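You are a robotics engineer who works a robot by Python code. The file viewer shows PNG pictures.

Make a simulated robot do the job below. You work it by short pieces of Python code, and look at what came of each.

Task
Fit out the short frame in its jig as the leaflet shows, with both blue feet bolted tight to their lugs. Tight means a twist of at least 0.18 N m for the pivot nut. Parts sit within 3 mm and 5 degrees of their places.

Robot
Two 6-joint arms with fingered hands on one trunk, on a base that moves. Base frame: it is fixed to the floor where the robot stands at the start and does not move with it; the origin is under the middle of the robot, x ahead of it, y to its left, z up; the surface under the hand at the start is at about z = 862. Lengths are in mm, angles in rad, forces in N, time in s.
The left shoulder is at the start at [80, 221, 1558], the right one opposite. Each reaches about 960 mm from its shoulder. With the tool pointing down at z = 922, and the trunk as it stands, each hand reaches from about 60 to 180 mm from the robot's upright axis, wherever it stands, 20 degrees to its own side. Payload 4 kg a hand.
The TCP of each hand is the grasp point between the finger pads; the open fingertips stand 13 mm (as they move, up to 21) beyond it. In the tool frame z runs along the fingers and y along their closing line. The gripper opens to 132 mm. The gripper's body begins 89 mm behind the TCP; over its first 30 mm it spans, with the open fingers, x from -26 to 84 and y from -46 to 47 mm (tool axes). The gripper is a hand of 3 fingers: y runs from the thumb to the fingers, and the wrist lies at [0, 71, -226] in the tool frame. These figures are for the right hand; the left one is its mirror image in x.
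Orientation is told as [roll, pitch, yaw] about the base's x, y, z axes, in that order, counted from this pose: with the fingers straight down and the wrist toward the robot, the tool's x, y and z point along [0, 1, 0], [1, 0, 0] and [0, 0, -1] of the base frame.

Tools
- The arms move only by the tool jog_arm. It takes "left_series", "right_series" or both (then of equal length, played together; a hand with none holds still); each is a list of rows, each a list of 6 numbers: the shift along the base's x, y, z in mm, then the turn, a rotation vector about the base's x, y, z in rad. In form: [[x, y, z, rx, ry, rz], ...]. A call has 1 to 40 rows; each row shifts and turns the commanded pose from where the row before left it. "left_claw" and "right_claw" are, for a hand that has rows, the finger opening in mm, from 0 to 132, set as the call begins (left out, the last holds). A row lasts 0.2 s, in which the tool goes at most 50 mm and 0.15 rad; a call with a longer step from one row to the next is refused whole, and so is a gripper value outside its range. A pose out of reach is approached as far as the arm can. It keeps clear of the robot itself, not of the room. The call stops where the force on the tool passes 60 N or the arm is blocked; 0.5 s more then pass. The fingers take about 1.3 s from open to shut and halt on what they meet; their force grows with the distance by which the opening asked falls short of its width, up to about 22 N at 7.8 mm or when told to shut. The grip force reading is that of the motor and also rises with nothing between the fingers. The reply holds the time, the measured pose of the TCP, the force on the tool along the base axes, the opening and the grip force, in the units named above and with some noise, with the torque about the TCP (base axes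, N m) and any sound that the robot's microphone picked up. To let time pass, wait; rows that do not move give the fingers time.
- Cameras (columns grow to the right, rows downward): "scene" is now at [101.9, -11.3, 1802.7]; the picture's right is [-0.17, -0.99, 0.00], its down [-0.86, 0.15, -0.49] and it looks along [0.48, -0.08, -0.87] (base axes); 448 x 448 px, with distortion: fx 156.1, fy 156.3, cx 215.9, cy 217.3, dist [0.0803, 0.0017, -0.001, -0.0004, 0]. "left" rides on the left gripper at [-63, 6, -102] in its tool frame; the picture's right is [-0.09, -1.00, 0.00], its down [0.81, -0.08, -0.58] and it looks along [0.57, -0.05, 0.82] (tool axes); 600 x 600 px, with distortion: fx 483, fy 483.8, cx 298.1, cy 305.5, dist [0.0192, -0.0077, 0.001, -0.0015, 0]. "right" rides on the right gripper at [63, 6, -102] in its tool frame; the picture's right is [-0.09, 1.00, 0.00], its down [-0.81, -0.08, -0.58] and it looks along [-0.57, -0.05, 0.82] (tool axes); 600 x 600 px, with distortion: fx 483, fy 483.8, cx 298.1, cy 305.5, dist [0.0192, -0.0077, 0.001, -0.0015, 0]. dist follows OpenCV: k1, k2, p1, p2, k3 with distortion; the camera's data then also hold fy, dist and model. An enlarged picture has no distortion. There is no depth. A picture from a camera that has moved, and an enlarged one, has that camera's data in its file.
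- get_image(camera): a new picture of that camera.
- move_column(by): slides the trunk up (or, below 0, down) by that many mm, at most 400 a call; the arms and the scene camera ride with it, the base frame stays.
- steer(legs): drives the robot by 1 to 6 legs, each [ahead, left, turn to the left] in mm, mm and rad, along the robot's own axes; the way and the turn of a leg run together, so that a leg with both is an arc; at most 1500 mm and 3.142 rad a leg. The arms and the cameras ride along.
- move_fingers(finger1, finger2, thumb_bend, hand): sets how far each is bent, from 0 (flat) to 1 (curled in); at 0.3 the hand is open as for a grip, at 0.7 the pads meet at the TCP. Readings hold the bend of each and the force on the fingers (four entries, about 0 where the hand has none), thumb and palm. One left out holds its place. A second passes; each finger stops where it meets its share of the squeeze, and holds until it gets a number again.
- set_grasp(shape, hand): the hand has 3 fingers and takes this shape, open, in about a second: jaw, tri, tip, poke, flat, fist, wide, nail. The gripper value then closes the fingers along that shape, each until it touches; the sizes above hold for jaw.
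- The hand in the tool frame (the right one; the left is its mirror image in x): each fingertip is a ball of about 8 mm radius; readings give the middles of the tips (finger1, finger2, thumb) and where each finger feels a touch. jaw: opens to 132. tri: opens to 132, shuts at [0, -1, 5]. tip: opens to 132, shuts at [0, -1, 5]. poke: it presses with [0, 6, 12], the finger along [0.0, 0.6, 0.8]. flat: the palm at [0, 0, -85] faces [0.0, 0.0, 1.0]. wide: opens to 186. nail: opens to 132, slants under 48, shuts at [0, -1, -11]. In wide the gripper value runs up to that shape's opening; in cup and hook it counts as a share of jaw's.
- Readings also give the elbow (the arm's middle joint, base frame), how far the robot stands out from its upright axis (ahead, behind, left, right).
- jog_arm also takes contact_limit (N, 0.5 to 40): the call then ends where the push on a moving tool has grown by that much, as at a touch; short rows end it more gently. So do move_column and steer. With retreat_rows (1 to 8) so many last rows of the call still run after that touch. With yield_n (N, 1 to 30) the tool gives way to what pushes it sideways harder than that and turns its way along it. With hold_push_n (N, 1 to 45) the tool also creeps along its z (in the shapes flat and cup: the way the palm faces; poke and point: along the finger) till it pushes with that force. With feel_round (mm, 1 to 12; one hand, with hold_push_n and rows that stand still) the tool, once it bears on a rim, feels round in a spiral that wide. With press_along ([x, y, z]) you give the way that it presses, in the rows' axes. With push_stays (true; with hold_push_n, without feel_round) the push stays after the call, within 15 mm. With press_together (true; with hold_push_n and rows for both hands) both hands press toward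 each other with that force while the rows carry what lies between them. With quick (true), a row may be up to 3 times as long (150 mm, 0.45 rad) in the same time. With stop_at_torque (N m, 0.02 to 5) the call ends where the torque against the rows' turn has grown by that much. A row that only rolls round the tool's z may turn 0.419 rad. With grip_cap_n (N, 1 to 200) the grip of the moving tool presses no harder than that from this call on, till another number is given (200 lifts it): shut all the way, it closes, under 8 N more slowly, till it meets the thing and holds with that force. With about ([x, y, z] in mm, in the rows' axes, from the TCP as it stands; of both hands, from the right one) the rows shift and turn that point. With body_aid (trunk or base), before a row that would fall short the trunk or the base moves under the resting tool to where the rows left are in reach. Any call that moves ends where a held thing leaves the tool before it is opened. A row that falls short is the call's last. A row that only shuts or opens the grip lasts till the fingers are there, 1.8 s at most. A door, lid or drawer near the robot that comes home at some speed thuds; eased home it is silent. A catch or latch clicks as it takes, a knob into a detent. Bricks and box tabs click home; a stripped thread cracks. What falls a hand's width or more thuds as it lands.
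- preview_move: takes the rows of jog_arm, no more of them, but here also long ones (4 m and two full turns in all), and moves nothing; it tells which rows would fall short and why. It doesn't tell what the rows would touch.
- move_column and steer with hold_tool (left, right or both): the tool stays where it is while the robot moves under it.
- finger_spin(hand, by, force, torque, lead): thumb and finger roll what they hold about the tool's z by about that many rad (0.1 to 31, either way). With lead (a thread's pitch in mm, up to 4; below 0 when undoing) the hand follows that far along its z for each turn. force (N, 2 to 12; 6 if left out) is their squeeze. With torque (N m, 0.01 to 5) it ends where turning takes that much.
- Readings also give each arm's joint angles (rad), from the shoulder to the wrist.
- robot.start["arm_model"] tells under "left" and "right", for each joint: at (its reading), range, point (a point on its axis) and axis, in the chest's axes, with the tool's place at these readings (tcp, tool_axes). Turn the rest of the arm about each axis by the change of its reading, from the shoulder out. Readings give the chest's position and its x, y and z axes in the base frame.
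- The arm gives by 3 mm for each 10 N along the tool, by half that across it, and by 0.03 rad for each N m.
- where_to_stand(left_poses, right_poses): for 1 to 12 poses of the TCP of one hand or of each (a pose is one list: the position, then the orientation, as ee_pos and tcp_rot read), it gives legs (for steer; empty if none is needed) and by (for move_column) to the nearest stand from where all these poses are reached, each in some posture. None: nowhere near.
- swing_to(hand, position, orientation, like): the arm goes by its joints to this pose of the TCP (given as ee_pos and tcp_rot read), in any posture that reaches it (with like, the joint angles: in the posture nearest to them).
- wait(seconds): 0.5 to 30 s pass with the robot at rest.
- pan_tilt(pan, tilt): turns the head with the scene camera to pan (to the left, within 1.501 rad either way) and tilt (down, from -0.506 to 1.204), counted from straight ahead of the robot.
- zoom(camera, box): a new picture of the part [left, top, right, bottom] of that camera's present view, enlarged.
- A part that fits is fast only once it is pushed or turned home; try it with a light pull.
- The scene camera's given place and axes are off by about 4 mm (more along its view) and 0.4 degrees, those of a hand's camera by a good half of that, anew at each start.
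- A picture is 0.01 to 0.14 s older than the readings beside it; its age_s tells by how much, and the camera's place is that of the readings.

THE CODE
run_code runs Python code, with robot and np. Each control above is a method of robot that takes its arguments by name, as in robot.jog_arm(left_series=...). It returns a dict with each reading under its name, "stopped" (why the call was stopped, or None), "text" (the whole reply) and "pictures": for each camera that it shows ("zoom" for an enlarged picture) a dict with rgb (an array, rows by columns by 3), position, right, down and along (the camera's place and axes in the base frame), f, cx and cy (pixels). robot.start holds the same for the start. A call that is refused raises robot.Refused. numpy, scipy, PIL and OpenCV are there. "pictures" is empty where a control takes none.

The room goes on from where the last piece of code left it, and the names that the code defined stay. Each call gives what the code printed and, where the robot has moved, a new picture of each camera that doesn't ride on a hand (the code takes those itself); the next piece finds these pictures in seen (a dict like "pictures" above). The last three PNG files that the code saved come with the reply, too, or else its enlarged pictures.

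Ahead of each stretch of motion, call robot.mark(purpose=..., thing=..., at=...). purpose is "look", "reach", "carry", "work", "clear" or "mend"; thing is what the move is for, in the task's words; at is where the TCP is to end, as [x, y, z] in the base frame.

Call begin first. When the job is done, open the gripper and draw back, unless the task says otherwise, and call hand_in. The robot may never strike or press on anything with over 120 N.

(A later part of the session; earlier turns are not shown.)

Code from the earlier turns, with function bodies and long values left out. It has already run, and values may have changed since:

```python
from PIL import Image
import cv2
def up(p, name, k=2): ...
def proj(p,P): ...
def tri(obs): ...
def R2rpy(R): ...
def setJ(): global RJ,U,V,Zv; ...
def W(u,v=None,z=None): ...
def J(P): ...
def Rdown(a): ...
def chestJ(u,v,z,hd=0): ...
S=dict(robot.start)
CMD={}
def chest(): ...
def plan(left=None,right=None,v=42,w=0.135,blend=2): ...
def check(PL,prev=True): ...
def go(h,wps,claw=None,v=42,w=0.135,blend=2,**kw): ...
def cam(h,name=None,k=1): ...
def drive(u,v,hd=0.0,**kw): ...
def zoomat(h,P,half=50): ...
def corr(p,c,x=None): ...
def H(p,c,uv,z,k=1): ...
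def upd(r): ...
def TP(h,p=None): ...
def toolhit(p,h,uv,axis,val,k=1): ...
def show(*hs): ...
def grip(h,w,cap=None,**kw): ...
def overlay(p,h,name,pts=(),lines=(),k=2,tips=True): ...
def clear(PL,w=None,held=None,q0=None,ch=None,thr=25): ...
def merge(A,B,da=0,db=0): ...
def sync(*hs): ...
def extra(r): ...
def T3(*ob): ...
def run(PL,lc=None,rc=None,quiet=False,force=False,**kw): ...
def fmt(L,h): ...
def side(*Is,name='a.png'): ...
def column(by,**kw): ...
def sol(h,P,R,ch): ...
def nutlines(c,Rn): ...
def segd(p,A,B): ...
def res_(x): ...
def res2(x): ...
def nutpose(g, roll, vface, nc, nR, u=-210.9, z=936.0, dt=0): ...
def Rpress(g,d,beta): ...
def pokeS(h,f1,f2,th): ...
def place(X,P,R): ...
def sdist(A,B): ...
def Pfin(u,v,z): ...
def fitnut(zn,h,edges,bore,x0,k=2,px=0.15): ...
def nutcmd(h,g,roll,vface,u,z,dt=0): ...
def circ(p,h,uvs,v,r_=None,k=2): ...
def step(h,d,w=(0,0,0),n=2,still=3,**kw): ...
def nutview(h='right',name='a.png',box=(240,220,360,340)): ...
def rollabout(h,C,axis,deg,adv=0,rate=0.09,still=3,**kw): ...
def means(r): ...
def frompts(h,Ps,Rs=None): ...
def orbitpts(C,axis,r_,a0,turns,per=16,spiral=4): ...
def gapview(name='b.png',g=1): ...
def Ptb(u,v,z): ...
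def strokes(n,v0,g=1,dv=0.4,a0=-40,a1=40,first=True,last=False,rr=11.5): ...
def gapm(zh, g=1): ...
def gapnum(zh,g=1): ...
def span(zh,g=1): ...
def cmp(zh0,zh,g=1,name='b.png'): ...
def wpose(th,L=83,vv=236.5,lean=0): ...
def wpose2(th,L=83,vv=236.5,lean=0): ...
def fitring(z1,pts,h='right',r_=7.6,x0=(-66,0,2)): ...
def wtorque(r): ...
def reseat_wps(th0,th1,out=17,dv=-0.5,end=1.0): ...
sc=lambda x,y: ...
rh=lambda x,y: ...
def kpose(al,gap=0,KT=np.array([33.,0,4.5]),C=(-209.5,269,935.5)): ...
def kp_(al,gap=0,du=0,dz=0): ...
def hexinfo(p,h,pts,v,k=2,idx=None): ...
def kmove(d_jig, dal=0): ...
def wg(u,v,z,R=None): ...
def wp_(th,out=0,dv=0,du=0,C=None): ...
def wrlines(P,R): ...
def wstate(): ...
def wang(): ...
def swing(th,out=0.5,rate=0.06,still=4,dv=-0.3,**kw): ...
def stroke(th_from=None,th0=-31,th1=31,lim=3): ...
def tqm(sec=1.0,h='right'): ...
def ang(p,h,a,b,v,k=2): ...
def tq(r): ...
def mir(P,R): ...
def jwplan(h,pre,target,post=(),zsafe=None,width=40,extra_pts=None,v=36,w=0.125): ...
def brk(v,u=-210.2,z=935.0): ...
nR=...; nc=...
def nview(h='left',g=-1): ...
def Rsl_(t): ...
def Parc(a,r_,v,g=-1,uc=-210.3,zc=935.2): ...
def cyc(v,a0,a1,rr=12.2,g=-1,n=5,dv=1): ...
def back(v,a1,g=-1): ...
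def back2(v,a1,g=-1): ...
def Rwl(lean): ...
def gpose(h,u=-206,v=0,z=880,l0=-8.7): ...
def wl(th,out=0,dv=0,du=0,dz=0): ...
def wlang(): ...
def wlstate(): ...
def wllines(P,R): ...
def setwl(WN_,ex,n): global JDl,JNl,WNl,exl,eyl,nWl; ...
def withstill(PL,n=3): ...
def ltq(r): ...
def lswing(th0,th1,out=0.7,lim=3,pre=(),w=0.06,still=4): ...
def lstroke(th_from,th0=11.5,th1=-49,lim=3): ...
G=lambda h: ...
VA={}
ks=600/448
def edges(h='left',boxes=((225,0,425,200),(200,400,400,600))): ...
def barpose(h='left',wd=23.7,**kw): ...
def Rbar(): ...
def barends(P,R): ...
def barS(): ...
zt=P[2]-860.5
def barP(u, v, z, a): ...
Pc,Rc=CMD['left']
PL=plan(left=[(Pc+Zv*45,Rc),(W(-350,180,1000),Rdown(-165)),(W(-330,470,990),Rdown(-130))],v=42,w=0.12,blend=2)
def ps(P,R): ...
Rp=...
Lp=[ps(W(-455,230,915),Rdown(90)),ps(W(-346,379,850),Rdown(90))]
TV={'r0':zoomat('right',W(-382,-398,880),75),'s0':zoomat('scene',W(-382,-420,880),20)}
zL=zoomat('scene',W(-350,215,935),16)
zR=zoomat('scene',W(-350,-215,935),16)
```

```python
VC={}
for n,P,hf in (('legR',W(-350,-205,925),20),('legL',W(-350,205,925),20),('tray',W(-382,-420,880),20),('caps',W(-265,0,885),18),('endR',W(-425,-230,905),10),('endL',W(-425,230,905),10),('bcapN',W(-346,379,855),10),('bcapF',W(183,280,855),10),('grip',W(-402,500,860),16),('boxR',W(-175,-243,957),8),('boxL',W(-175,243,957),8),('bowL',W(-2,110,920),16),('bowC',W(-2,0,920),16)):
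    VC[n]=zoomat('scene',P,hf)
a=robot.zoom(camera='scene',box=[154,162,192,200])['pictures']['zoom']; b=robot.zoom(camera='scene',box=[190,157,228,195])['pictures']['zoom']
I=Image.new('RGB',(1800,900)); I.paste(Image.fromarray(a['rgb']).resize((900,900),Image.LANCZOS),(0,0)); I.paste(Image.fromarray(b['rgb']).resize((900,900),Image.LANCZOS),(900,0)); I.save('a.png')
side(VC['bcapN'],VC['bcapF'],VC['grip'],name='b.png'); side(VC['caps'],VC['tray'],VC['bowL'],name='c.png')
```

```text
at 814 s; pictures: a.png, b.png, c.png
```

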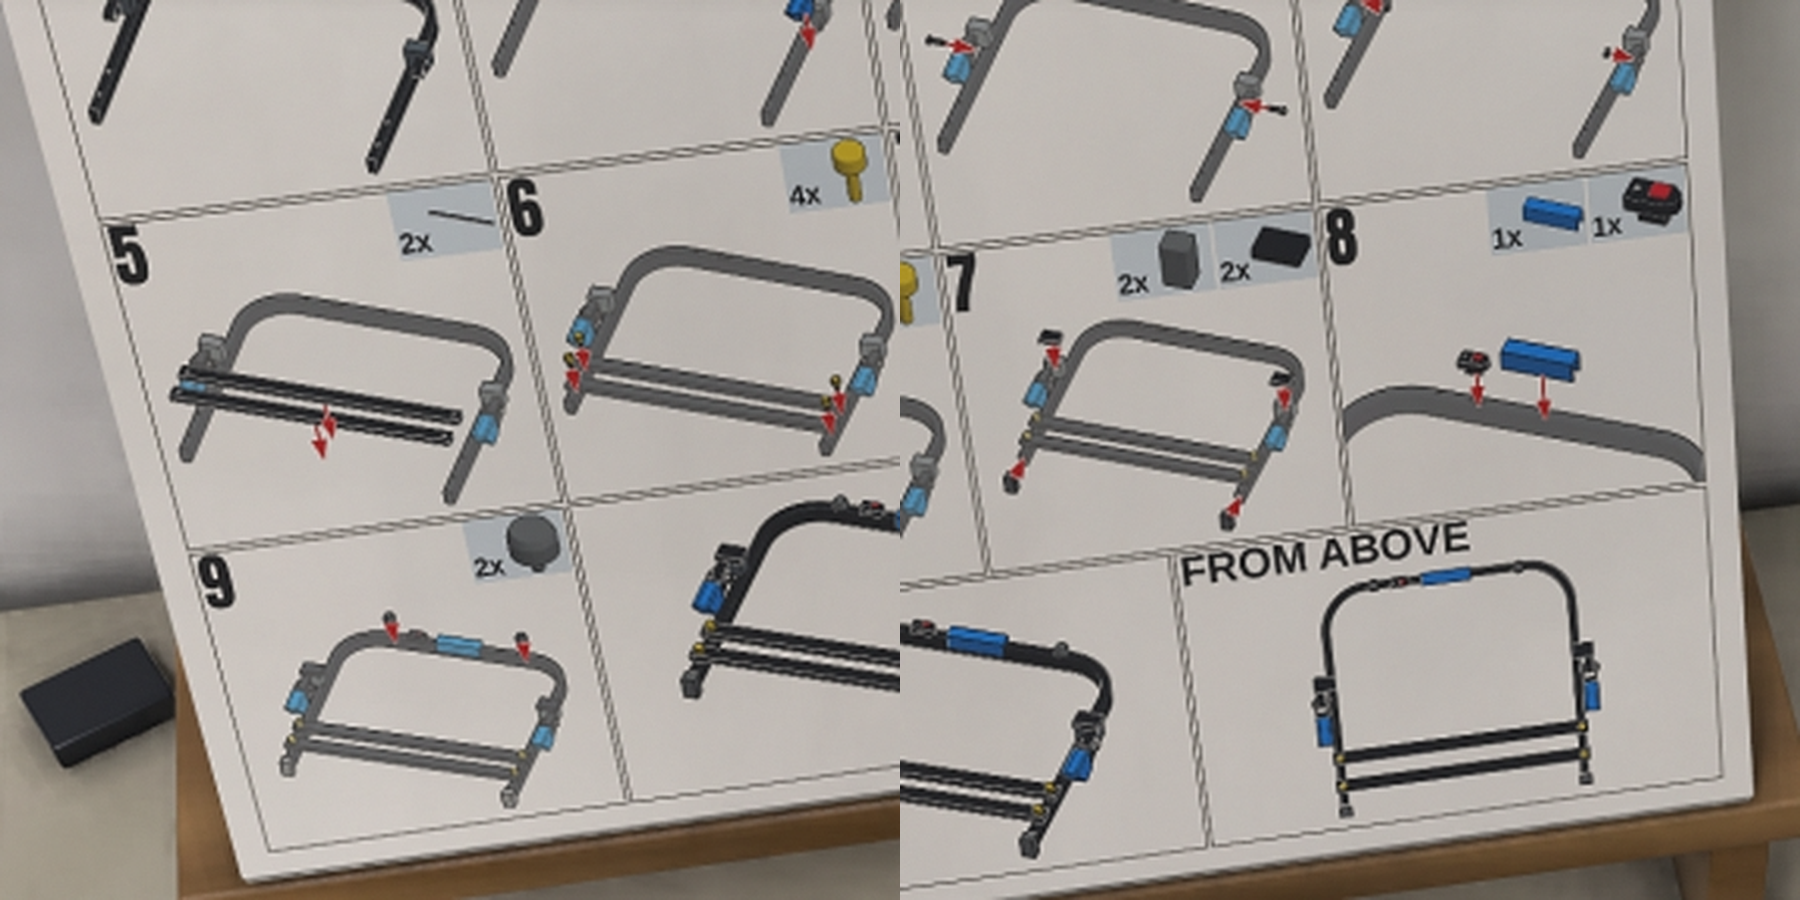

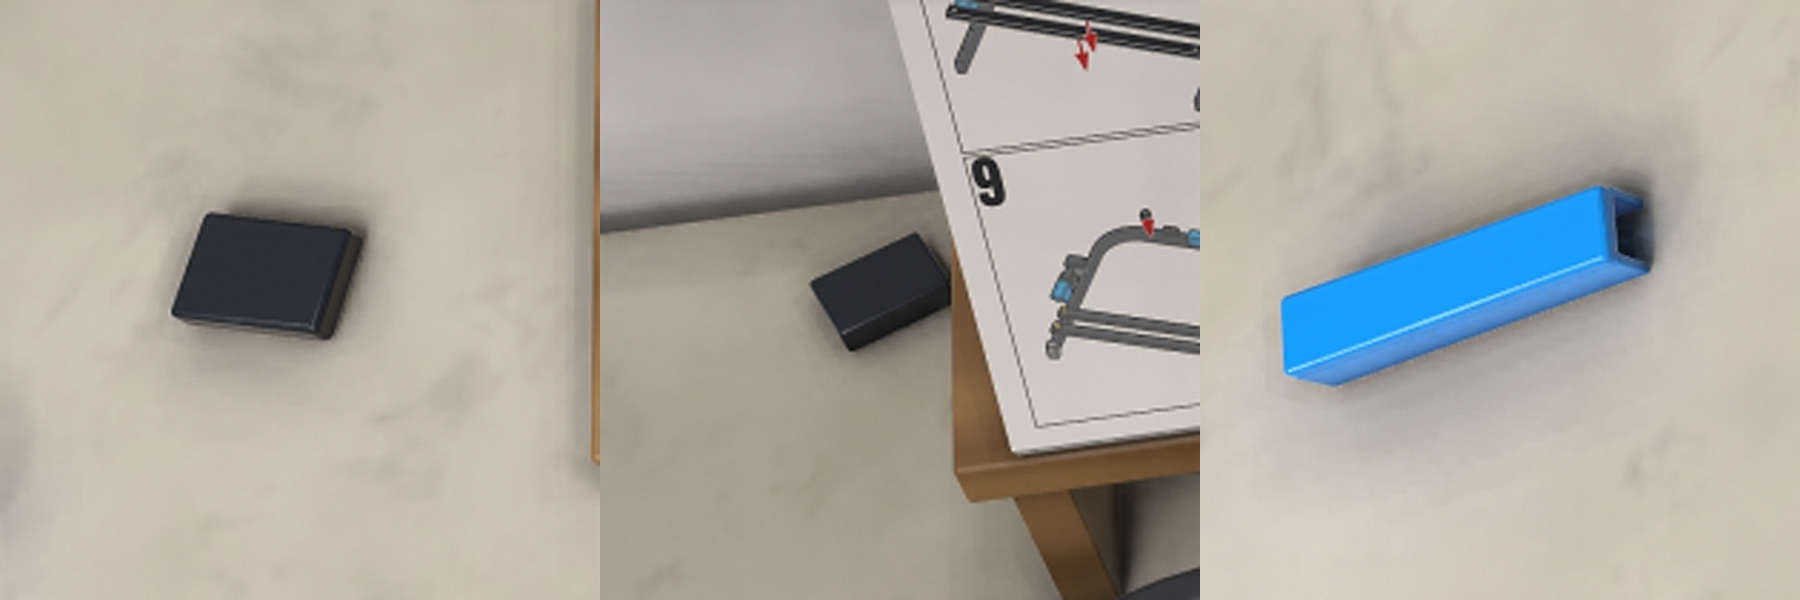

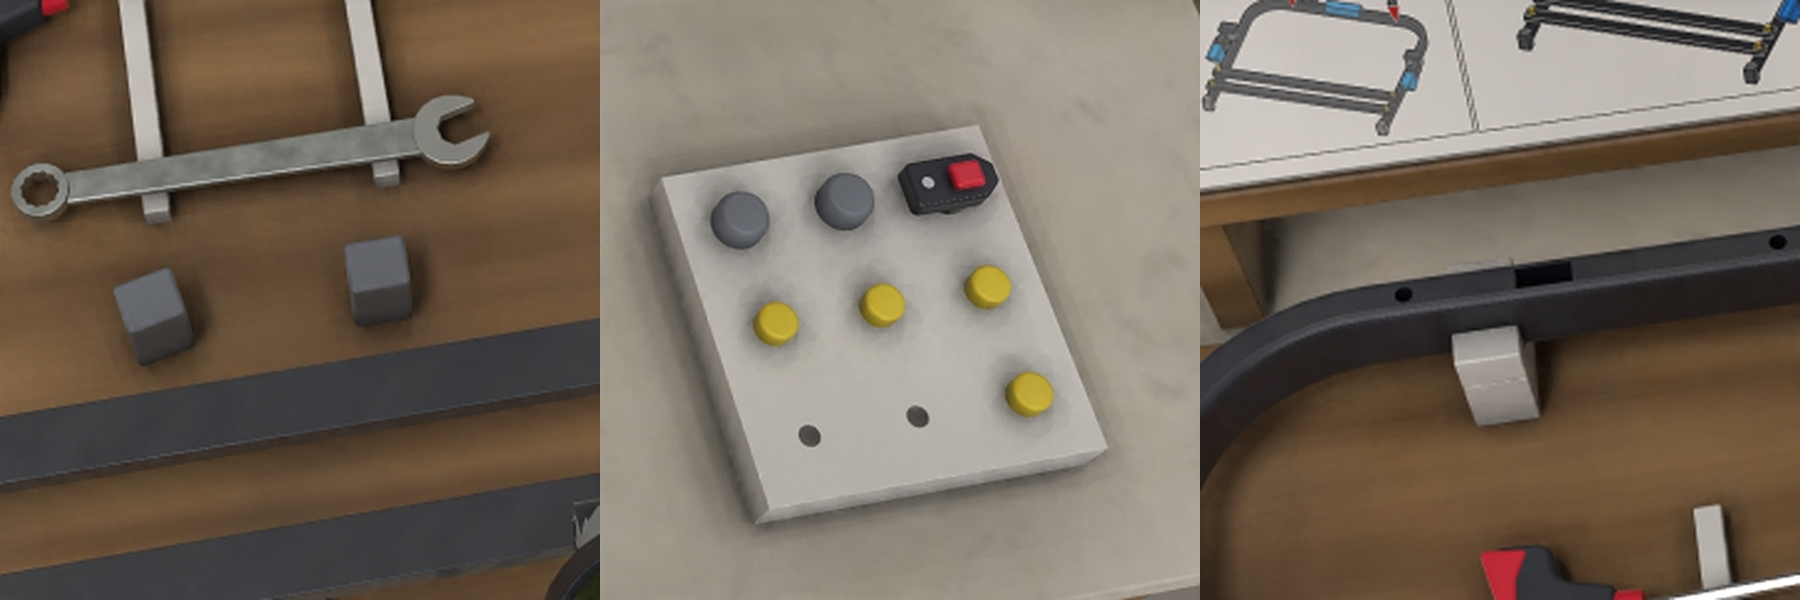

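```python
A=[(164,324),(277,304),(389,285),(423,405)]; B=[(176,321),(282,302),(387,284),(429,392)]
for a,b in zip(A,B): print(T3((VA['tray'],'scene',a,ks),(VC['tray'],'scene',b,ks)),H(VA['tray'],'scene',a,882,ks).round(1),H(VC['tray'],'scene',b,882,ks).round(1))
print('RH',T3((TV['r0'],'right',(302,530),1),(VA['tray'],'scene',A[0],ks)),T3((TV['r0'],'right',(302,530),1),(VC['tray'],'scene',B[0],ks)))
print('dia',[H(TV['r0'],'right',p,881).round(1) for p in ((222,522),(382,522))],'bottom edge',H(TV['r0'],'right',(304,426),874).round(1),'top edge',H(TV['r0'],'right',(303,452),882).round(1))
print('holes',[H(zL,'scene',p,932.4,ks).round(1) for p in ((224,210),(226,395))],[H(zR,'scene',p,932.4,ks).round(1) for p in ((298,201),(343,369))])
c2=chest()
for P,a in ((W(-382,-375,875),-180),(W(-382,-375,875),-150),(W(-382,-375,875),-120),(W(-322,-230,935),-150),(W(-322,-230,935),-120),(W(-322,-230,935),-90),(W(-322,230,935),-90),(W(-322,230,935),-60),(W(-377,230,935),-90)):
    print(J(P),a,sol('right',P,Rdown(a),c2))
for P,a in ((W(-346,379,950),90),(W(-346,379,950),180),(W(-346,379,950),-90),(W(-300,450,990),-130),(W(-300,450,990),-150)):
    print(J(P),a,sol('left',P,Rdown(a),c2))
```

```text
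(array([-382.01, -376.02,  880.44]), [0.37, 0.37]) [-381.9 -375.6  882. ] [-382.8 -375.5  882. ]
(array([-381.92, -420.76,  881.08]), [0.34, 0.34]) [-381.8 -420.4  882. ] [-382.5 -420.5  882. ]
(array([-382.08, -465.45,  881.35]), [0.31, 0.31]) [-381.9 -465.2  882. ] [-382.5 -465.3  882. ]
(array([-427.12, -466.  ,  880.26]), [0.34, 0.34]) [-427.  -465.4  882. ] [-427.8 -465.3  882. ]
RH (array([-382.74, -375.64,  882.71]), [0.7, 0.7]) (array([-383.1 , -375.57,  882.15]), [0.31, 0.31])
dia [array([-375.3, -375.5,  881. ]), array([-391.3, -376.7,  881. ])] bottom edge [-382.9 -383.6  874. ] top edge [-383.1 -383.3  882. ]
holes [array([-322.7,  229.7,  932.4]), array([-377.9,  229.6,  932.4])] [array([-322.4, -231.8,  932.4]), array([-377.6, -231.6,  932.4])]
[-382. -375.  875.] -180 [[0.65, -0.33, 1.74, -2.62, 0.89, -0.88, 'm0.24'], [0.65, -0.33, 1.74, 0.52, -0.89, 2.27, 'm0.74']]
[-382. -375.  875.] -150 [[0.73, -0.26, 1.68, -2.44, 1.26, -1.42, 'm0.42'], [0.73, -0.26, 1.68, 0.7, -1.26, 1.72, 'm0.75']]
[-382. -375.  875.] -120 [[0.74, -0.16, 1.6, -2.46, 1.61, -1.82, 'm0.40'], [0.74, -0.16, 1.6, 0.68, -1.61, 1.32, 'm0.40']]
[-322. -230.  935.] -150 [[0.14, -0.3, 1.9, -2.67, 1.07, -0.79, 'm0.20'], [0.14, -0.3, 1.9, 0.47, -1.07, 2.35, 'm0.65']]
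[-322. -230.  935.] -120 [[0.22, -0.22, 1.83, -2.47, 1.41, -1.31, 'm0.39'], [0.22, -0.22, 1.83, 0.67, -1.41, 1.83, 'm0.60']]
[-322. -230.  935.] -90 [[0.22, -0.13, 1.74, -2.45, 1.75, -1.71, 'm0.26'], [0.22, -0.13, 1.74, 0.69, -1.75, 1.43, 'm0.26']]
[-322.  230.  935.] -90 [[-0.87, 0.35, 1.15, -2.63, 1.0, -0.87, 'm0.24'], [-0.87, 0.35, 1.15, 0.52, -1.0, 2.27, 'm0.73']]
[-322.  230.  935.] -60 [[-0.83, 0.46, 0.99, -2.45, 1.28, -1.41, 'm0.41'], [-0.83, 0.46, 0.99, 0.69, -1.28, 1.73, 'm0.73']]
[-377.  230.  935.] -90 [[-0.96, 0.25, 1.3, -2.69, 1.0, -0.75, 'm0.18'], [-0.96, 0.25, 1.3, 0.46, -1.0, 2.39, 'm0.61']]
[-346.  379.  950.] 90 []
[-346.  379.  950.] 180 [[0.62, -0.27, 1.91, -2.71, 1.09, -0.71, 'm0.15'], [0.62, -0.27, 1.91, 0.43, -1.09, 2.43, 'm0.57']]
[-346.  379.  950.] -90 [[0.3, -0.18, 1.84, 2.47, 1.45, 1.28, 'm0.39'], [0.3, -0.18, 1.84, -0.67, -1.45, -1.86, 'm0.56']]
[-300.  450.  990.] -130 [[0.54, -0.08, 1.86, -0.24, -1.12, -2.78, 'm0.23']]
[-300.  450.  990.] -150 []
at 814 s; pictures: none, as the robot has not moved
```

```python
print(nc,nR)
PLl=jwplan('left',[],(W(-330,440,990),Rdown(-100),[0.4,-0.1,1.9,-0.6,-1.4,-2.0]),width=34)
PLr=jwplan('right',[],(W(-382.5,-375.5,930),Rdown(-150),[0.73,-0.26,1.68,-2.44,1.26,-1.42]),width=132)
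PL=merge(PLl,PLr); check(PL); clear(PL,w={'left':34,'right':30})
print([J(P).round(0) for P in PLl['left'][1][::2]]); print([J(P).round(0) for P in PLr['right'][1][::2]])
```

```text
[ 0.12  2.02 -0.34] [[ 1.    0.05 -0.03]
 [-0.05  0.63 -0.77]
 [-0.02  0.77  0.63]]
left 20 rows ok
right 8 rows ok
left 20 rows; end q [ 0.48 -0.11  1.88 -0.56 -1.35 -2.21] min margin 0.43@0 max err 0.000 dq 0.10
right 20 rows; end q [ 0.74 -0.28  1.86 -2.47  1.39 -1.32] min margin 0.25@0 max err 0.000 dq 0.08
every row is in reach
left fingertips at the last pose, as now bent (base frame): [[471.0, 230.0, 1000.0], [495.0, 230.0, 1001.0], [484.0, 281.0, 1001.0]]
right fingertips at the last pose, as now bent (base frame): [[563.0, -579.0, 925.0], [547.0, -561.0, 925.0], [591.0, -540.0, 926.0]]
left near: {}
right near: {}
arm-arm min 13 at row 0 of 20
[array([-483.,  -92., 1000.]), array([-444.,  -74., 1002.]), array([-390.,  -33., 1000.]), array([-345.,   16.,  999.]), array([-310.,   73.,  998.]), array([-285.,  137.,  997.]), array([-272.,  205.,  995.]), array([-273.,  273.,  994.]), array([-285.,  339.,  993.]), array([-309.,  403.,  992.]), array([-330.,  440.,  990.])]
[array([-496., -466., 1055.]), array([-471., -456., 1031.]), array([-430., -432.,  992.]), array([-397., -398.,  953.]), array([-382., -376.,  930.])]
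at 814 s; pictures: scene
```

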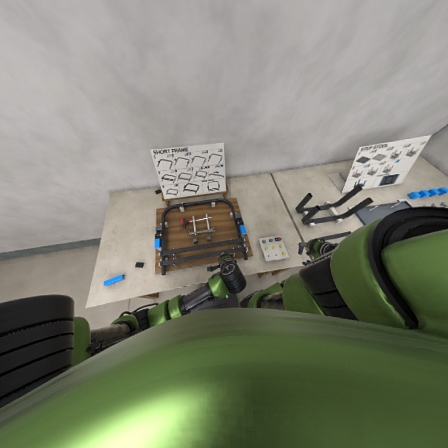

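```python
r=upd(robot.set_grasp(shape='nail',hand='right'))
Rp1=Rdown(-135)
PLr=jwplan('right',[],(W(-382.5,-375.5,925),Rp1,[0.73,-0.26,1.68,-2.44,1.4,-1.6]),post=[(W(-382.5,-375.5,900),Rp1)],width=60)
PL=merge(PLl,PLr); check(PL)
r=run(PL,rc=27)
pp=cam('right'); print(S['right_fingertips'])
overlay(pp,'right','a.png',pts=[W(-382.5,-375.5,882)],lines=[[W(-382.5+8*np.cos(t),-375.5+8*np.sin(t),882) for t in np.linspace(0,6.3,30)]],k=2)
```

```text
right 9 rows ok
left 20 rows; end q [ 0.47 -0.12  1.89 -0.56 -1.35 -2.21] min margin 0.42@0 max err 0.000 dq 0.10
right 20 rows; end q [ 0.76 -0.22  1.73 -2.44  1.51 -1.6 ] min margin 0.23@0 max err 0.000 dq 0.08
every row is in reach
left fingertips at the last pose, as now bent (base frame): [[471.0, 230.0, 1000.0], [495.0, 230.0, 1001.0], [484.0, 281.0, 1001.0]]
right fingertips at the last pose, as now bent (base frame): [[540.0, -622.0, 894.0], [521.0, -609.0, 894.0], [615.0, -495.0, 896.0]]
left J [-328.47  441.12  988.95] err [ 1.53  1.12 -1.05] rot err [ 0.06 -0.34 -0.23] F [ 0.36 -0.27  0.3 ] T [ 0.06 -0.03  0.03] w 34.2 g 0.1 [0.0, 0.0, 0.0, 0.1, 0.0, 0.0] q [ 0.47 -0.13  1.9  -0.55 -1.34 -2.21]
right J [-381.08 -372.31  900.21] err [1.42 3.19 0.21] rot err [-0.14  0.16  0.18] F [ 0.06 -0.21 -0.4 ] T [-0.02 -0.03 -0.04] w 26.8 g 0.1 [0.0, 0.0, 0.0, 0.0, 0.1, 0.0] q [ 0.77 -0.23  1.74 -2.44  1.51 -1.6 ]
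 t 820.6 stopped: None
[[11.6, 22.6, -11.2], [-12.1, 20.7, -11.3], [-0.6, -21.2, -11.7]]
at 821 s; pictures: scene, a.png
```

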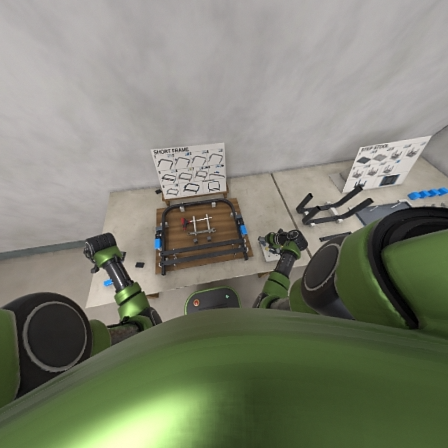

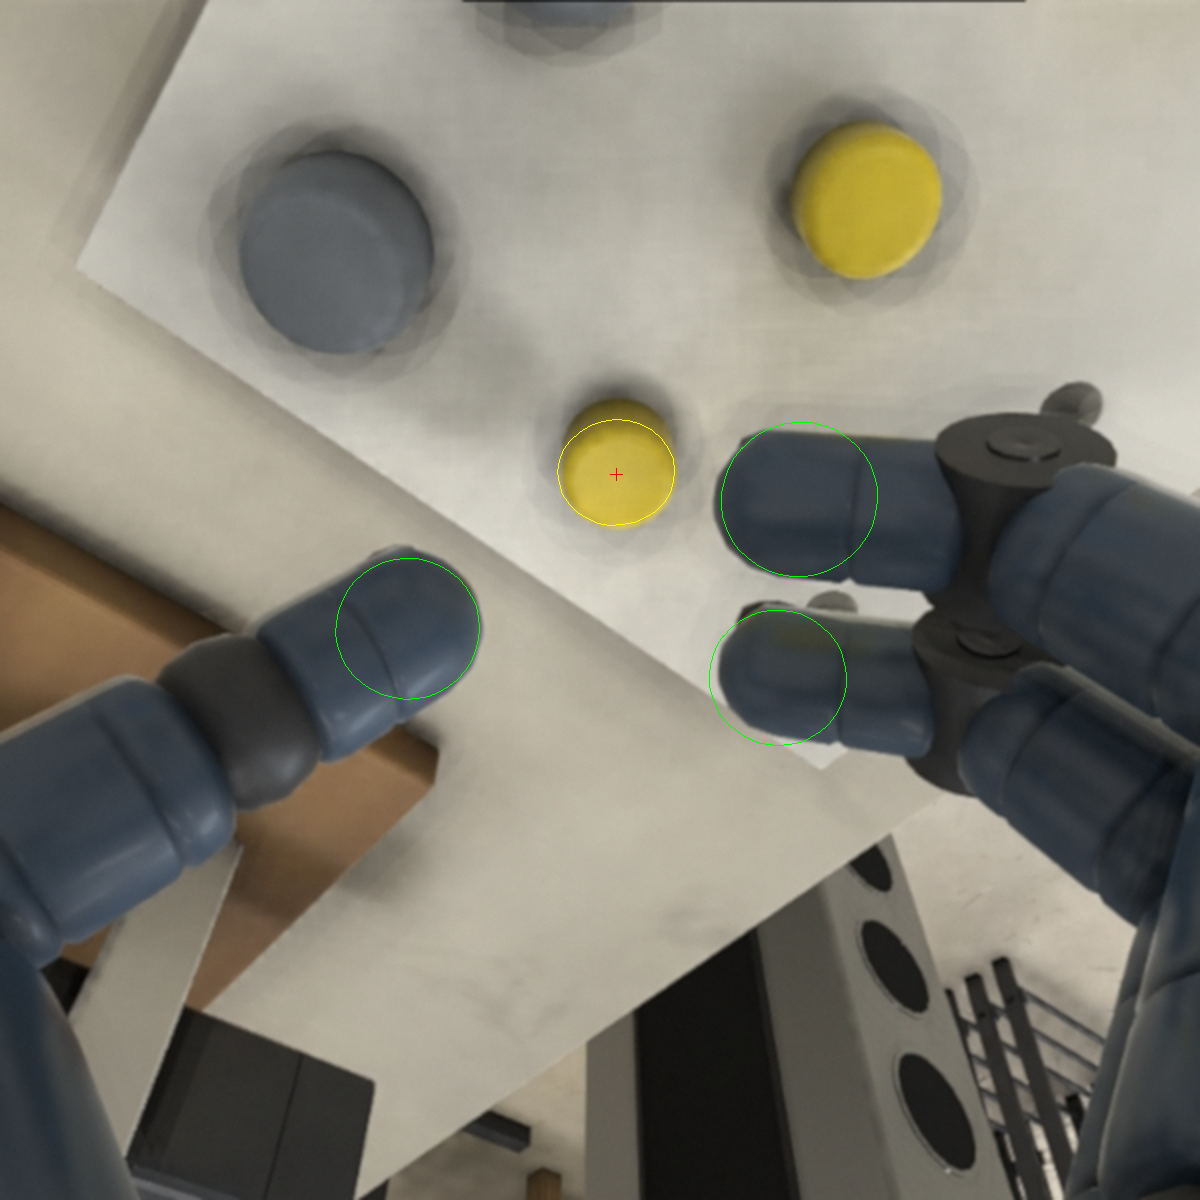

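```python
def yellow(p,h,Pw,zt=882,half=13,s=10):
    # centre of a pin's top disc: fit the far rim (true top outline) in a top-plane rectified crop
    q=corr(p,h); P,R=TP(h,p); c=R.T@(Pw-P); zz=(P-W(0,0,zt))@Zv
    xs=np.arange(-half,half,1/s); X,Y=np.meshgrid(xs,xs,indexing='ij')
    Pw3=P+(c[0]+X)[...,None]*R[:,0]+(c[1]+Y)[...,None]*R[:,1]+zz*R[:,2]
    uv=proj(q,Pw3).astype(np.float32); im=cv2.remap(p['rgb'].astype(np.uint8),uv[...,0],uv[...,1],cv2.INTER_CUBIC).astype(float)
    m=((im[...,0]+im[...,1])/2-im[...,2])/(im.sum(2)/3+20)>0.33
    sx=1 if h=='right' else -1
    ys=Y[m]; xs_=X[m]; yc=(np.percentile(ys,0.3)+np.percentile(ys,99.7))/2; wd=np.percentile(ys,99.7)-np.percentile(ys,0.3)
    far=np.percentile(sx*xs_,0.3)*sx
    return np.array([c[0]+far+sx*wd/2,c[1]+yc,zz]),wd
def pickpin(Pw,pp,h='right',cap=6,y0=2.5):
    c,wd=yellow(pp,h,Pw); print('pin in tool',c.round(1),'dia %.1f'%wd)
    Pc,Rc=CMD[h]; P1=Pc+Rc@np.array([c[0],c[1]-y0,0])
    d=c[2]+8
    r=go(h,[(P1+Rc@np.array([0,0,d-14]),Rc),(P1+Rc@np.array([0,0,d-6]),Rc),(P1+Rc@np.array([0,0,d+6]),Rc)],v=5,blend=0.5,contact_limit=2.5)
    assert r['stopped']
    r=grip(h,0,cap=cap,hold_push_n=3); print(S[h+'_touch']); return r
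r=pickpin(W(-382.5,-375.5,882),pp)
pp2=cam('right'); z=zoomat('right',W(-382.5,-375.5,880),90); up(z,'a.png',2)
```

```text
pin in tool [ 0.6  3.5 18.2] dia 15.4
right J [-381.49 -374.33  872.7 ] err [0.07 0.34 0.1 ] rot err [-0.07 -0.02  0.02] F [ 0.01 -0.51  1.7 ] T [0.02 0.01 0.03] w 27.3 g 0.1 [0.0, 0.0, 0.1, 0.0, 1.9, 0.0] q [ 0.77 -0.22  1.65 -2.44  1.46 -1.65]
 t 822.7 stopped: stopped in row 7 (right hand): the force on the tool changed by as much as was asked; the commanded pose now lies on the row's line, as far along as the tool got
   > stopped in row 7 (right hand): the force on the tool changed by as much as was asked; the commanded pose now lies on the row's line, as far along as the tool got
right J [-382.11 -373.77  872.05] err [-0.54  0.9  -0.56] rot err [-0.2   0.05 -0.1 ] F [ 0.06 -0.82  2.  ] T [-0.02  0.01 -0.02] w 5.9 g 6.0 [4.7, 1.5, 0.1, 0.0, 5.9, 0.0] q [ 0.77 -0.22  1.65 -2.44  1.46 -1.66]
 t 825.1 stopped: None
   tips [[12.5, 11.7, -11.3], [-12.2, 8.5, -11.1], [0.2, -12.1, -12.3]]
[[7.7, 7.8, -4.9], [-5.0, 6.1, -11.3], [0.3, -6.3, -10.1]]
at 825 s; pictures: scene, a.png
```

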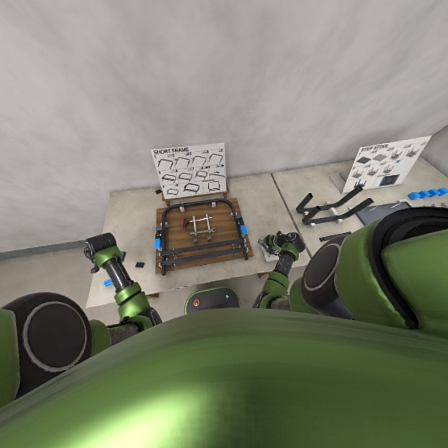

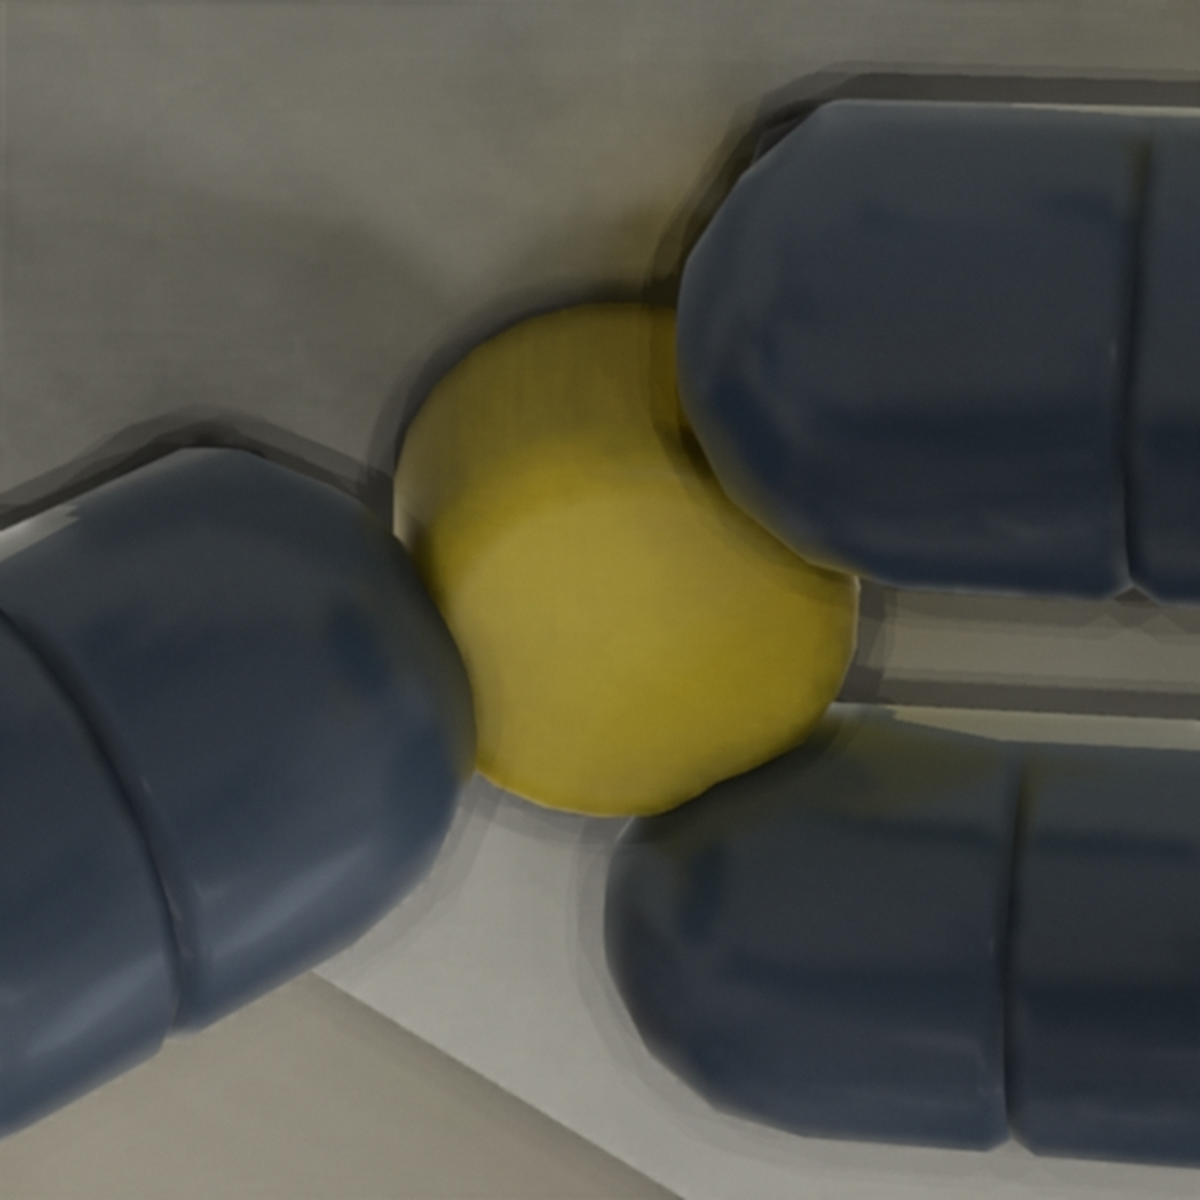

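```python
robot.mark(purpose='carry',thing='first yellow pin',at=[float(x) for x in W(-322,-231,931)])
r=step('right',[0,0,34],n=5,still=1); print(S['right_touch'],S['right_fingertips'],S['right_width'])
P,R=TP('right'); pp3=cam('right'); z=zoomat('right',P,90); zs_=zoomat('scene',P,10); side(z,zs_,name='a.png')
```

```text
t 826.5 None
[[7.4, 7.1, -8.1], [-5.3, 6.5, -10.9], [-0.1, -4.4, -11.6]] [[11.2, 12.1, -9.7], [-11.7, 7.4, -12.2], [-0.1, -11.4, -13.0]] 6.5
at 826 s; pictures: scene, a.png
```

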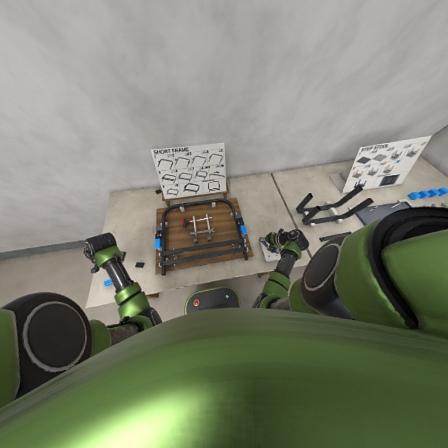

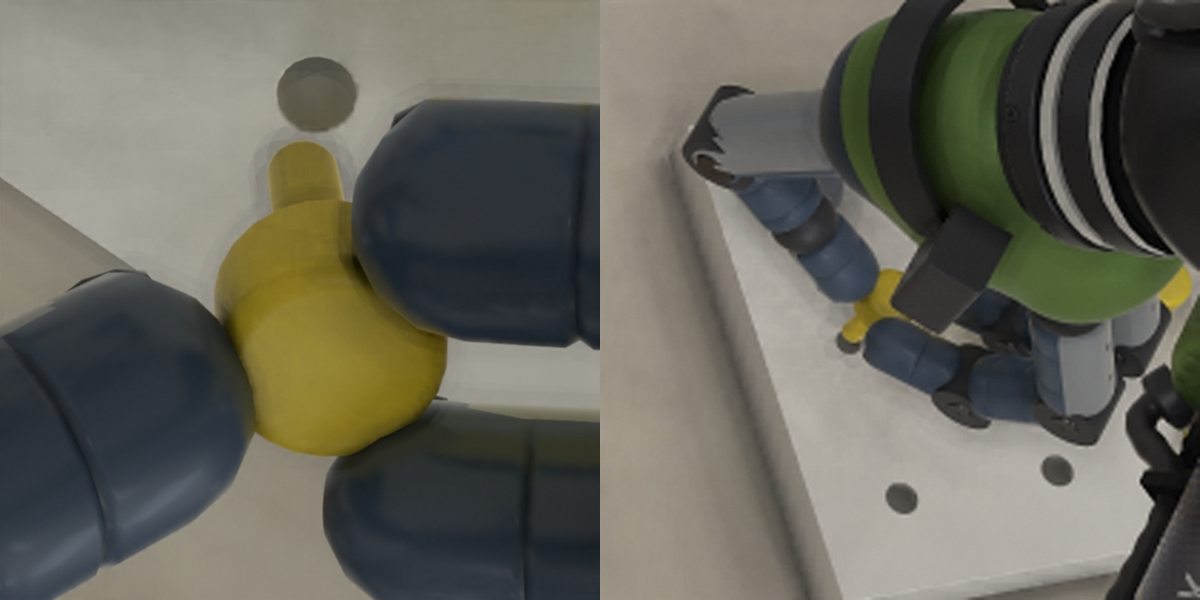

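```python
def pinfit(z,h,tip_top,tip_l,tip_r,head_far,head_l,head_near):
    pass
X,e=tri([(corr(z,'right'),(302,168),1),(corr(zs_,'scene'),(251,333),ks)]); print(R.T@(X-P),e)
for zt in (18,20,22,24): print(zt,[toolhit(z,'right',p,2,zt).round(1) for p in ((302,141),(269,175),(337,172))])
for zt in (-11,-10): print(zt,'top disc',[toolhit(z,'right',p,2,zt).round(1) for p in ((337,456),(447,355),(232,360))])
for zt in (-3,-2): print(zt,'bottom disc',[toolhit(z,'right',p,2,zt).round(1) for p in ((318,200),(216,300))])
print('hole',toolhit(z,'right',(317,94),2,P[2]-874).round(1))
```

```text
[-0.88  0.53 21.35] [0.36, 0.36]
18 [array([ 3.3,  0.6, 18. ]), array([ 0.5, -2.4, 18. ]), array([ 0.3,  3.2, 18. ])]
20 [array([ 2.3,  0.5, 20. ]), array([-0.5, -2.6, 20. ]), array([-0.8,  3.1, 20. ])]
22 [array([ 1.4,  0.4, 22. ]), array([-1.6, -2.7, 22. ]), array([-1.8,  3.1, 22. ])]
24 [array([ 0.4,  0.3, 24. ]), array([-2.6, -2.9, 24. ]), array([-2.9,  3. , 24. ])]
-11 top disc [array([ -6.8,   2.1, -11. ]), array([  1.1,  10.1, -11. ]), array([  2. ,  -4.3, -11. ])]
-10 top disc [array([ -7.5,   2. , -10. ]), array([  0.4,  10.1, -10. ]), array([  1.3,  -4.4, -10. ])]
-3 bottom disc [array([ 9.2,  2.2, -3. ]), array([ 1.9, -5.7, -3. ])]
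-2 bottom disc [array([ 8.7,  2.2, -2. ]), array([ 1.3, -5.9, -2. ])]
hole [ 1.   1.7 31.8]
at 826 s; pictures: none, as the robot has not moved
```

```python
tipT=np.array([-1.2,0.4,21.3]); headT=np.array([1.2,2.2,-2.7])
def over(Hj,R,h,tip): return (W(Hj[0],Hj[1],932.4+h)-R@tip,R)
HR1=(-322.4,-231.4)
Pc,Rc=CMD['right']
PL=plan(right=[(Pc+Zv*45+RJ@np.array([8,15,0]),Rc),(over(HR1,Rp1,22,tipT)[0]+RJ@np.array([-8,-20,0]),Rp1),over(HR1,Rp1,12,tipT),over(HR1,Rp1,4,tipT)],v=28,blend=1.5)
print([J(P+R@tipT).round(0) for P,R in zip(*PL['right'][1:])])
r=run(PL); print(S['right_touch'])
P,R=TP('right'); z=zoomat('right',P+R@np.array([0,0,12]),70); zs_=zoomat('scene',W(-322,-231,940),10); side(z,zs_,name='a.png')
```

```text
[array([-383., -374.,  885.]), array([-381., -371.,  894.]), array([-377., -364.,  916.]), array([-370., -348.,  932.]), array([-361., -325.,  938.]), array([-351., -301.,  943.]), array([-341., -277.,  949.]), array([-331., -253.,  951.]), array([-324., -235.,  943.]), array([-322., -231.,  936.])]
right J [-322.08 -231.39  955.98] err [-0.81  0.57 -1.72] rot err [-0.09 -0.23 -0.21] F [ 0.35  0.24 -0.4 ] T [0.   0.02 0.  ] w 6.2 g 5.3 [2.9, 1.2, 0.0, 0.1, 3.4, 0.1] q [ 0.22 -0.29  1.96 -2.54  1.29 -1.06]
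 t 828.7 stopped: None
[[6.3, 7.3, -8.4], [-4.5, 6.0, -11.2], [0.2, -5.3, -12.3]]
at 829 s; pictures: scene, a.png
```

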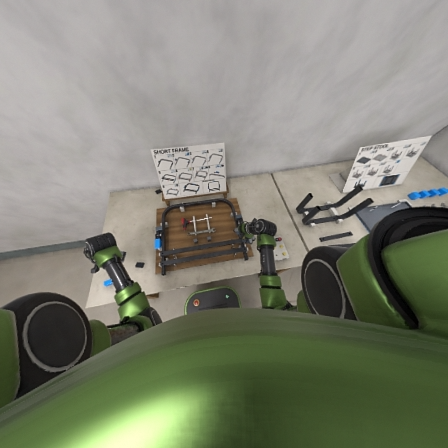

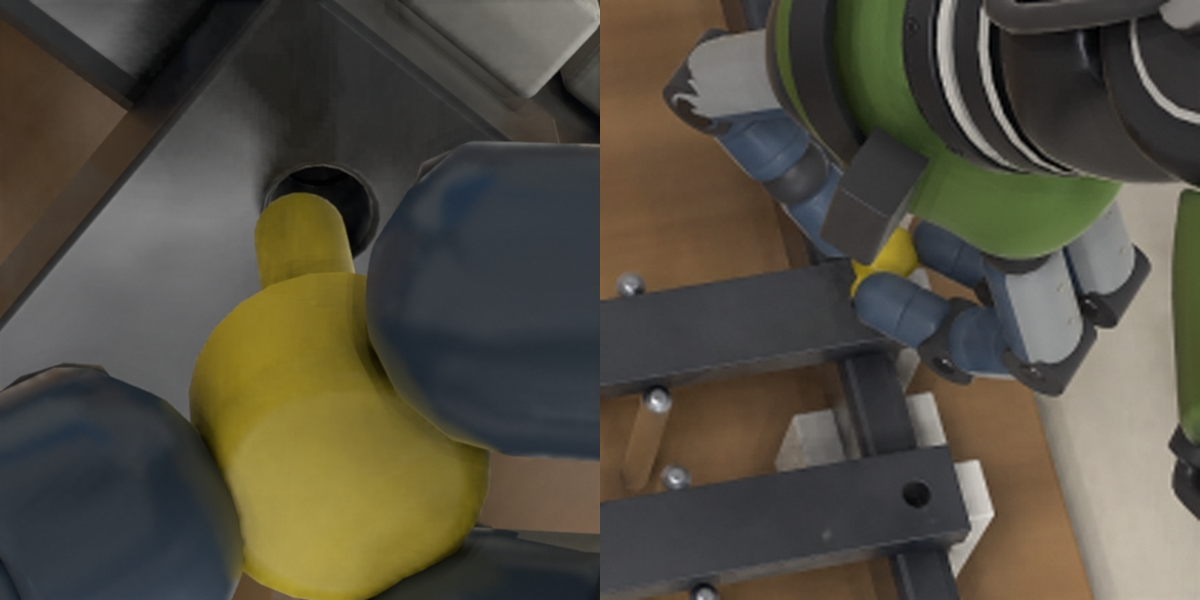

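```python
hz=P[2]-932.4
Hh=toolhit(z,'right',(322,215),2,hz); Tt=toolhit(z,'right',(299,231),2,21.3); print(Hh,Tt,[toolhit(z,'right',p,2,hz).round(1) for p in ((266,213),(378,217),(324,165))])
Pc,Rc=CMD['right']; d=np.r_[(Hh-Tt)[:2],0]; d2=np.r_[(Hh-headT)[:2],0]
wps=[(Pc+Rc@(d+[0,0,0.8]),Rc),(Pc+Rc@(d+[0,0,hz-21.3+3]),Rc),(Pc+Rc@(d2+[0,0,hz-21.3+11]),Rc),(Pc+Rc@(d2+[0,0,hz+4]),Rc)]
robot.mark(purpose='work',thing='first yellow pin',at=[float(x) for x in wps[-1][0]])
r=run(withstill(plan(right=wps,v=3,blend=0.5),2),contact_limit=3); print(S['right_touch'])
P,R=TP('right'); z2=zoomat('right',P+R@np.array([0,0,8]),70); zs_=zoomat('scene',W(-322,-231,940),10); side(z2,zs_,name='a.png')
```

```text
[-0.77  1.46 23.58] [-0.63 -0.06 21.3 ] [array([-0.3, -2.2, 23.6]), array([-1.3,  5.2, 23.6]), array([ 2.8,  1.9, 23.6])]
right J [-323.03 -229.94  932.35] err [-0.91 -0.07  0.18] rot err [ 0.02 -0.01 -0.04] F [-0.44  0.38  1.3 ] T [-0.02  0.   -0.03] w 6.1 g 5.9 [4.5, 1.5, 0.0, 0.0, 5.0, 0.0] q [ 0.21 -0.29  1.88 -2.53  1.23 -1.1 ]
 t 831.6 stopped: stopped in row 12 (right hand): the force on the tool changed by as much as was asked; the commanded pose now lies on the row's line, as far along as the tool got
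   > stopped in row 12 (right hand): the force on the tool changed by as much as was asked; the commanded pose now lies on the row's line, as far along as the tool got
[[6.5, 6.7, -5.7], [-5.8, 5.9, -10.8], [-0.7, -5.4, -10.9]]
at 832 s; pictures: scene, a.png
```

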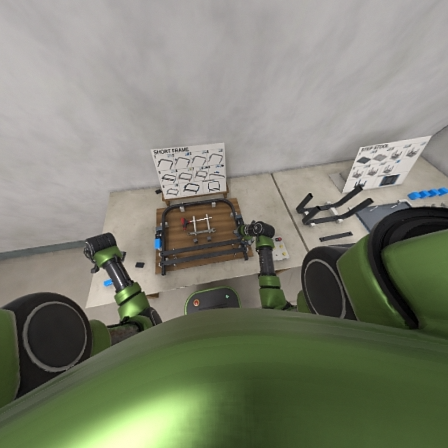

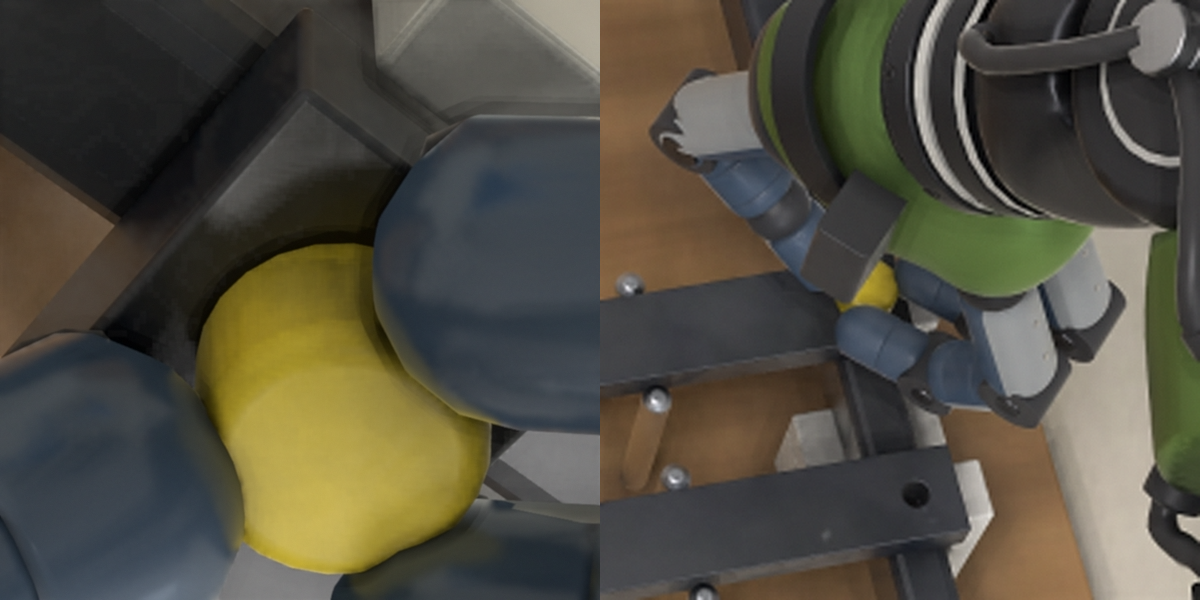

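```python
r=upd(robot.jog_arm(right_series=[[0]*6]*6,hold_push_n=12,grip_cap_n=14)); sync('right'); show('right'); extra(r); print(S['right_touch'],S['right_fingertips'])
P,R=TP('right'); z3=zoomat('right',P+R@np.array([0,0,8]),70); side(z2,z3,name='a.png')
```

```text
right J [-322.25 -228.88  929.43] err [-0.49 -0.21 -0.73] rot err [-0.01 -0.09 -0.01] F [-1.97  0.35 12.2 ] T [-0.08  0.    0.  ] w 6.7 g 14.4 [11.8, 8.0, 0.0, 0.0, 18.6, 0.0] q [ 0.21 -0.29  1.87 -2.53  1.22 -1.11]
 t 833.0 stopped: None
   > left_mean force: [-0.02, -0.04, -0.29]
   > right_mean force: [-1.04, 0.25, 8.19]
   > heard: snap
[[7.1, 7.9, -5.1], [-6.4, 3.1, -7.8], [-0.8, -6.6, -10.5]] [[11.9, 12.1, -10.7], [-12.1, 7.3, -11.5], [0.2, -12.6, -13.3]]
at 833 s; pictures: scene, a.png
```

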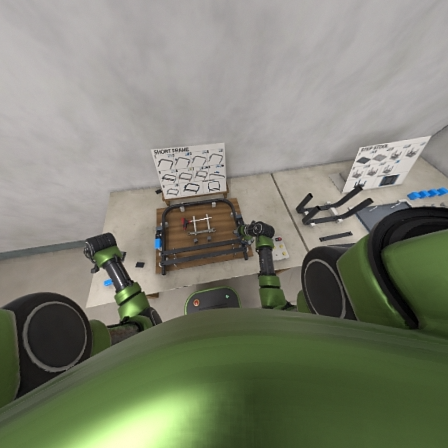

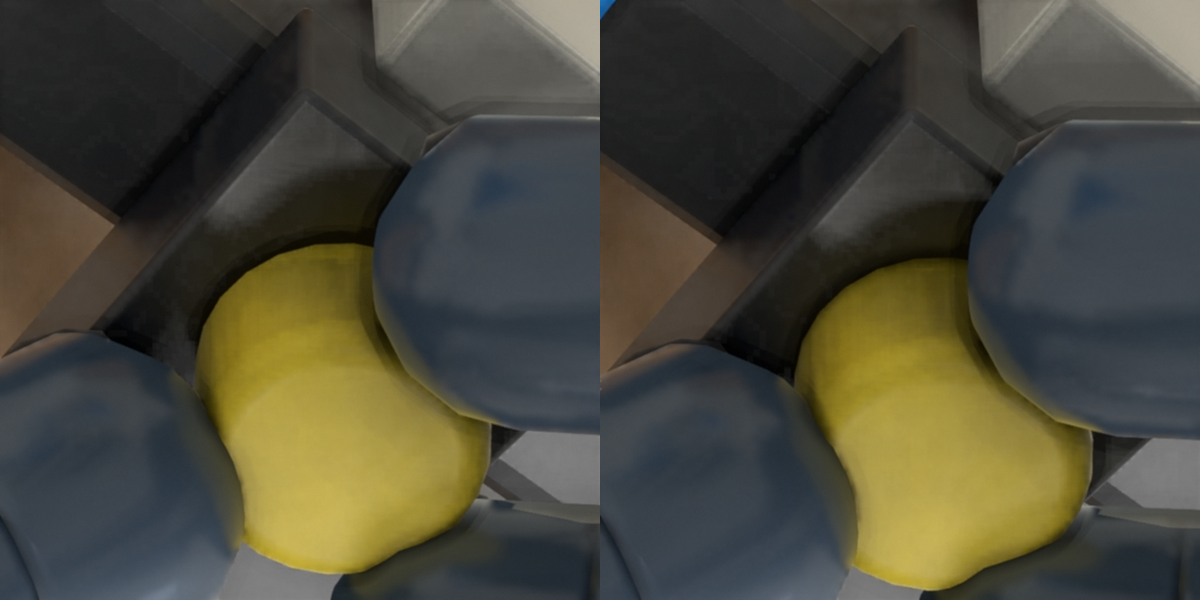

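```python
r=step('right',[0,0,6.0],n=2,still=3); show('right'); print(S['right_touch'])
P,R=TP('right'); z4=zoomat('right',P+R@np.array([0,0,8]),70); side(z3,z4,name='a.png')
```

```text
left meanF [ 0.4  -0.08 -0.11] fingers [0.1, 0.1, 0.1, 0.0, 0.0, 0.1] T [ 0.01 -0.    0.01]
right meanF [-0.02  0.81 -0.01] fingers [11.2, 7.6, 0.0, 0.0, 11.8, 0.0] T [-0.08  0.02  0.06]
  t 834.1 None
right J [-320.19 -230.2   931.58] err [ 1.58 -1.52 -4.59] rot err [-0.07  0.35  0.09] F [-0.34  0.36 -0.3 ] T [-0.08  0.02  0.06] w 5.7 g 14.1 [11.2, 7.6, 0.0, 0.0, 11.8, 0.0] q [ 0.21 -0.29  1.88 -2.53  1.23 -1.1 ]
 t 834.1 stopped: None
[[6.7, 6.8, -3.8], [-5.5, 3.0, -7.3], [0.4, -6.1, -12.7]]
at 834 s; pictures: scene, a.png
```

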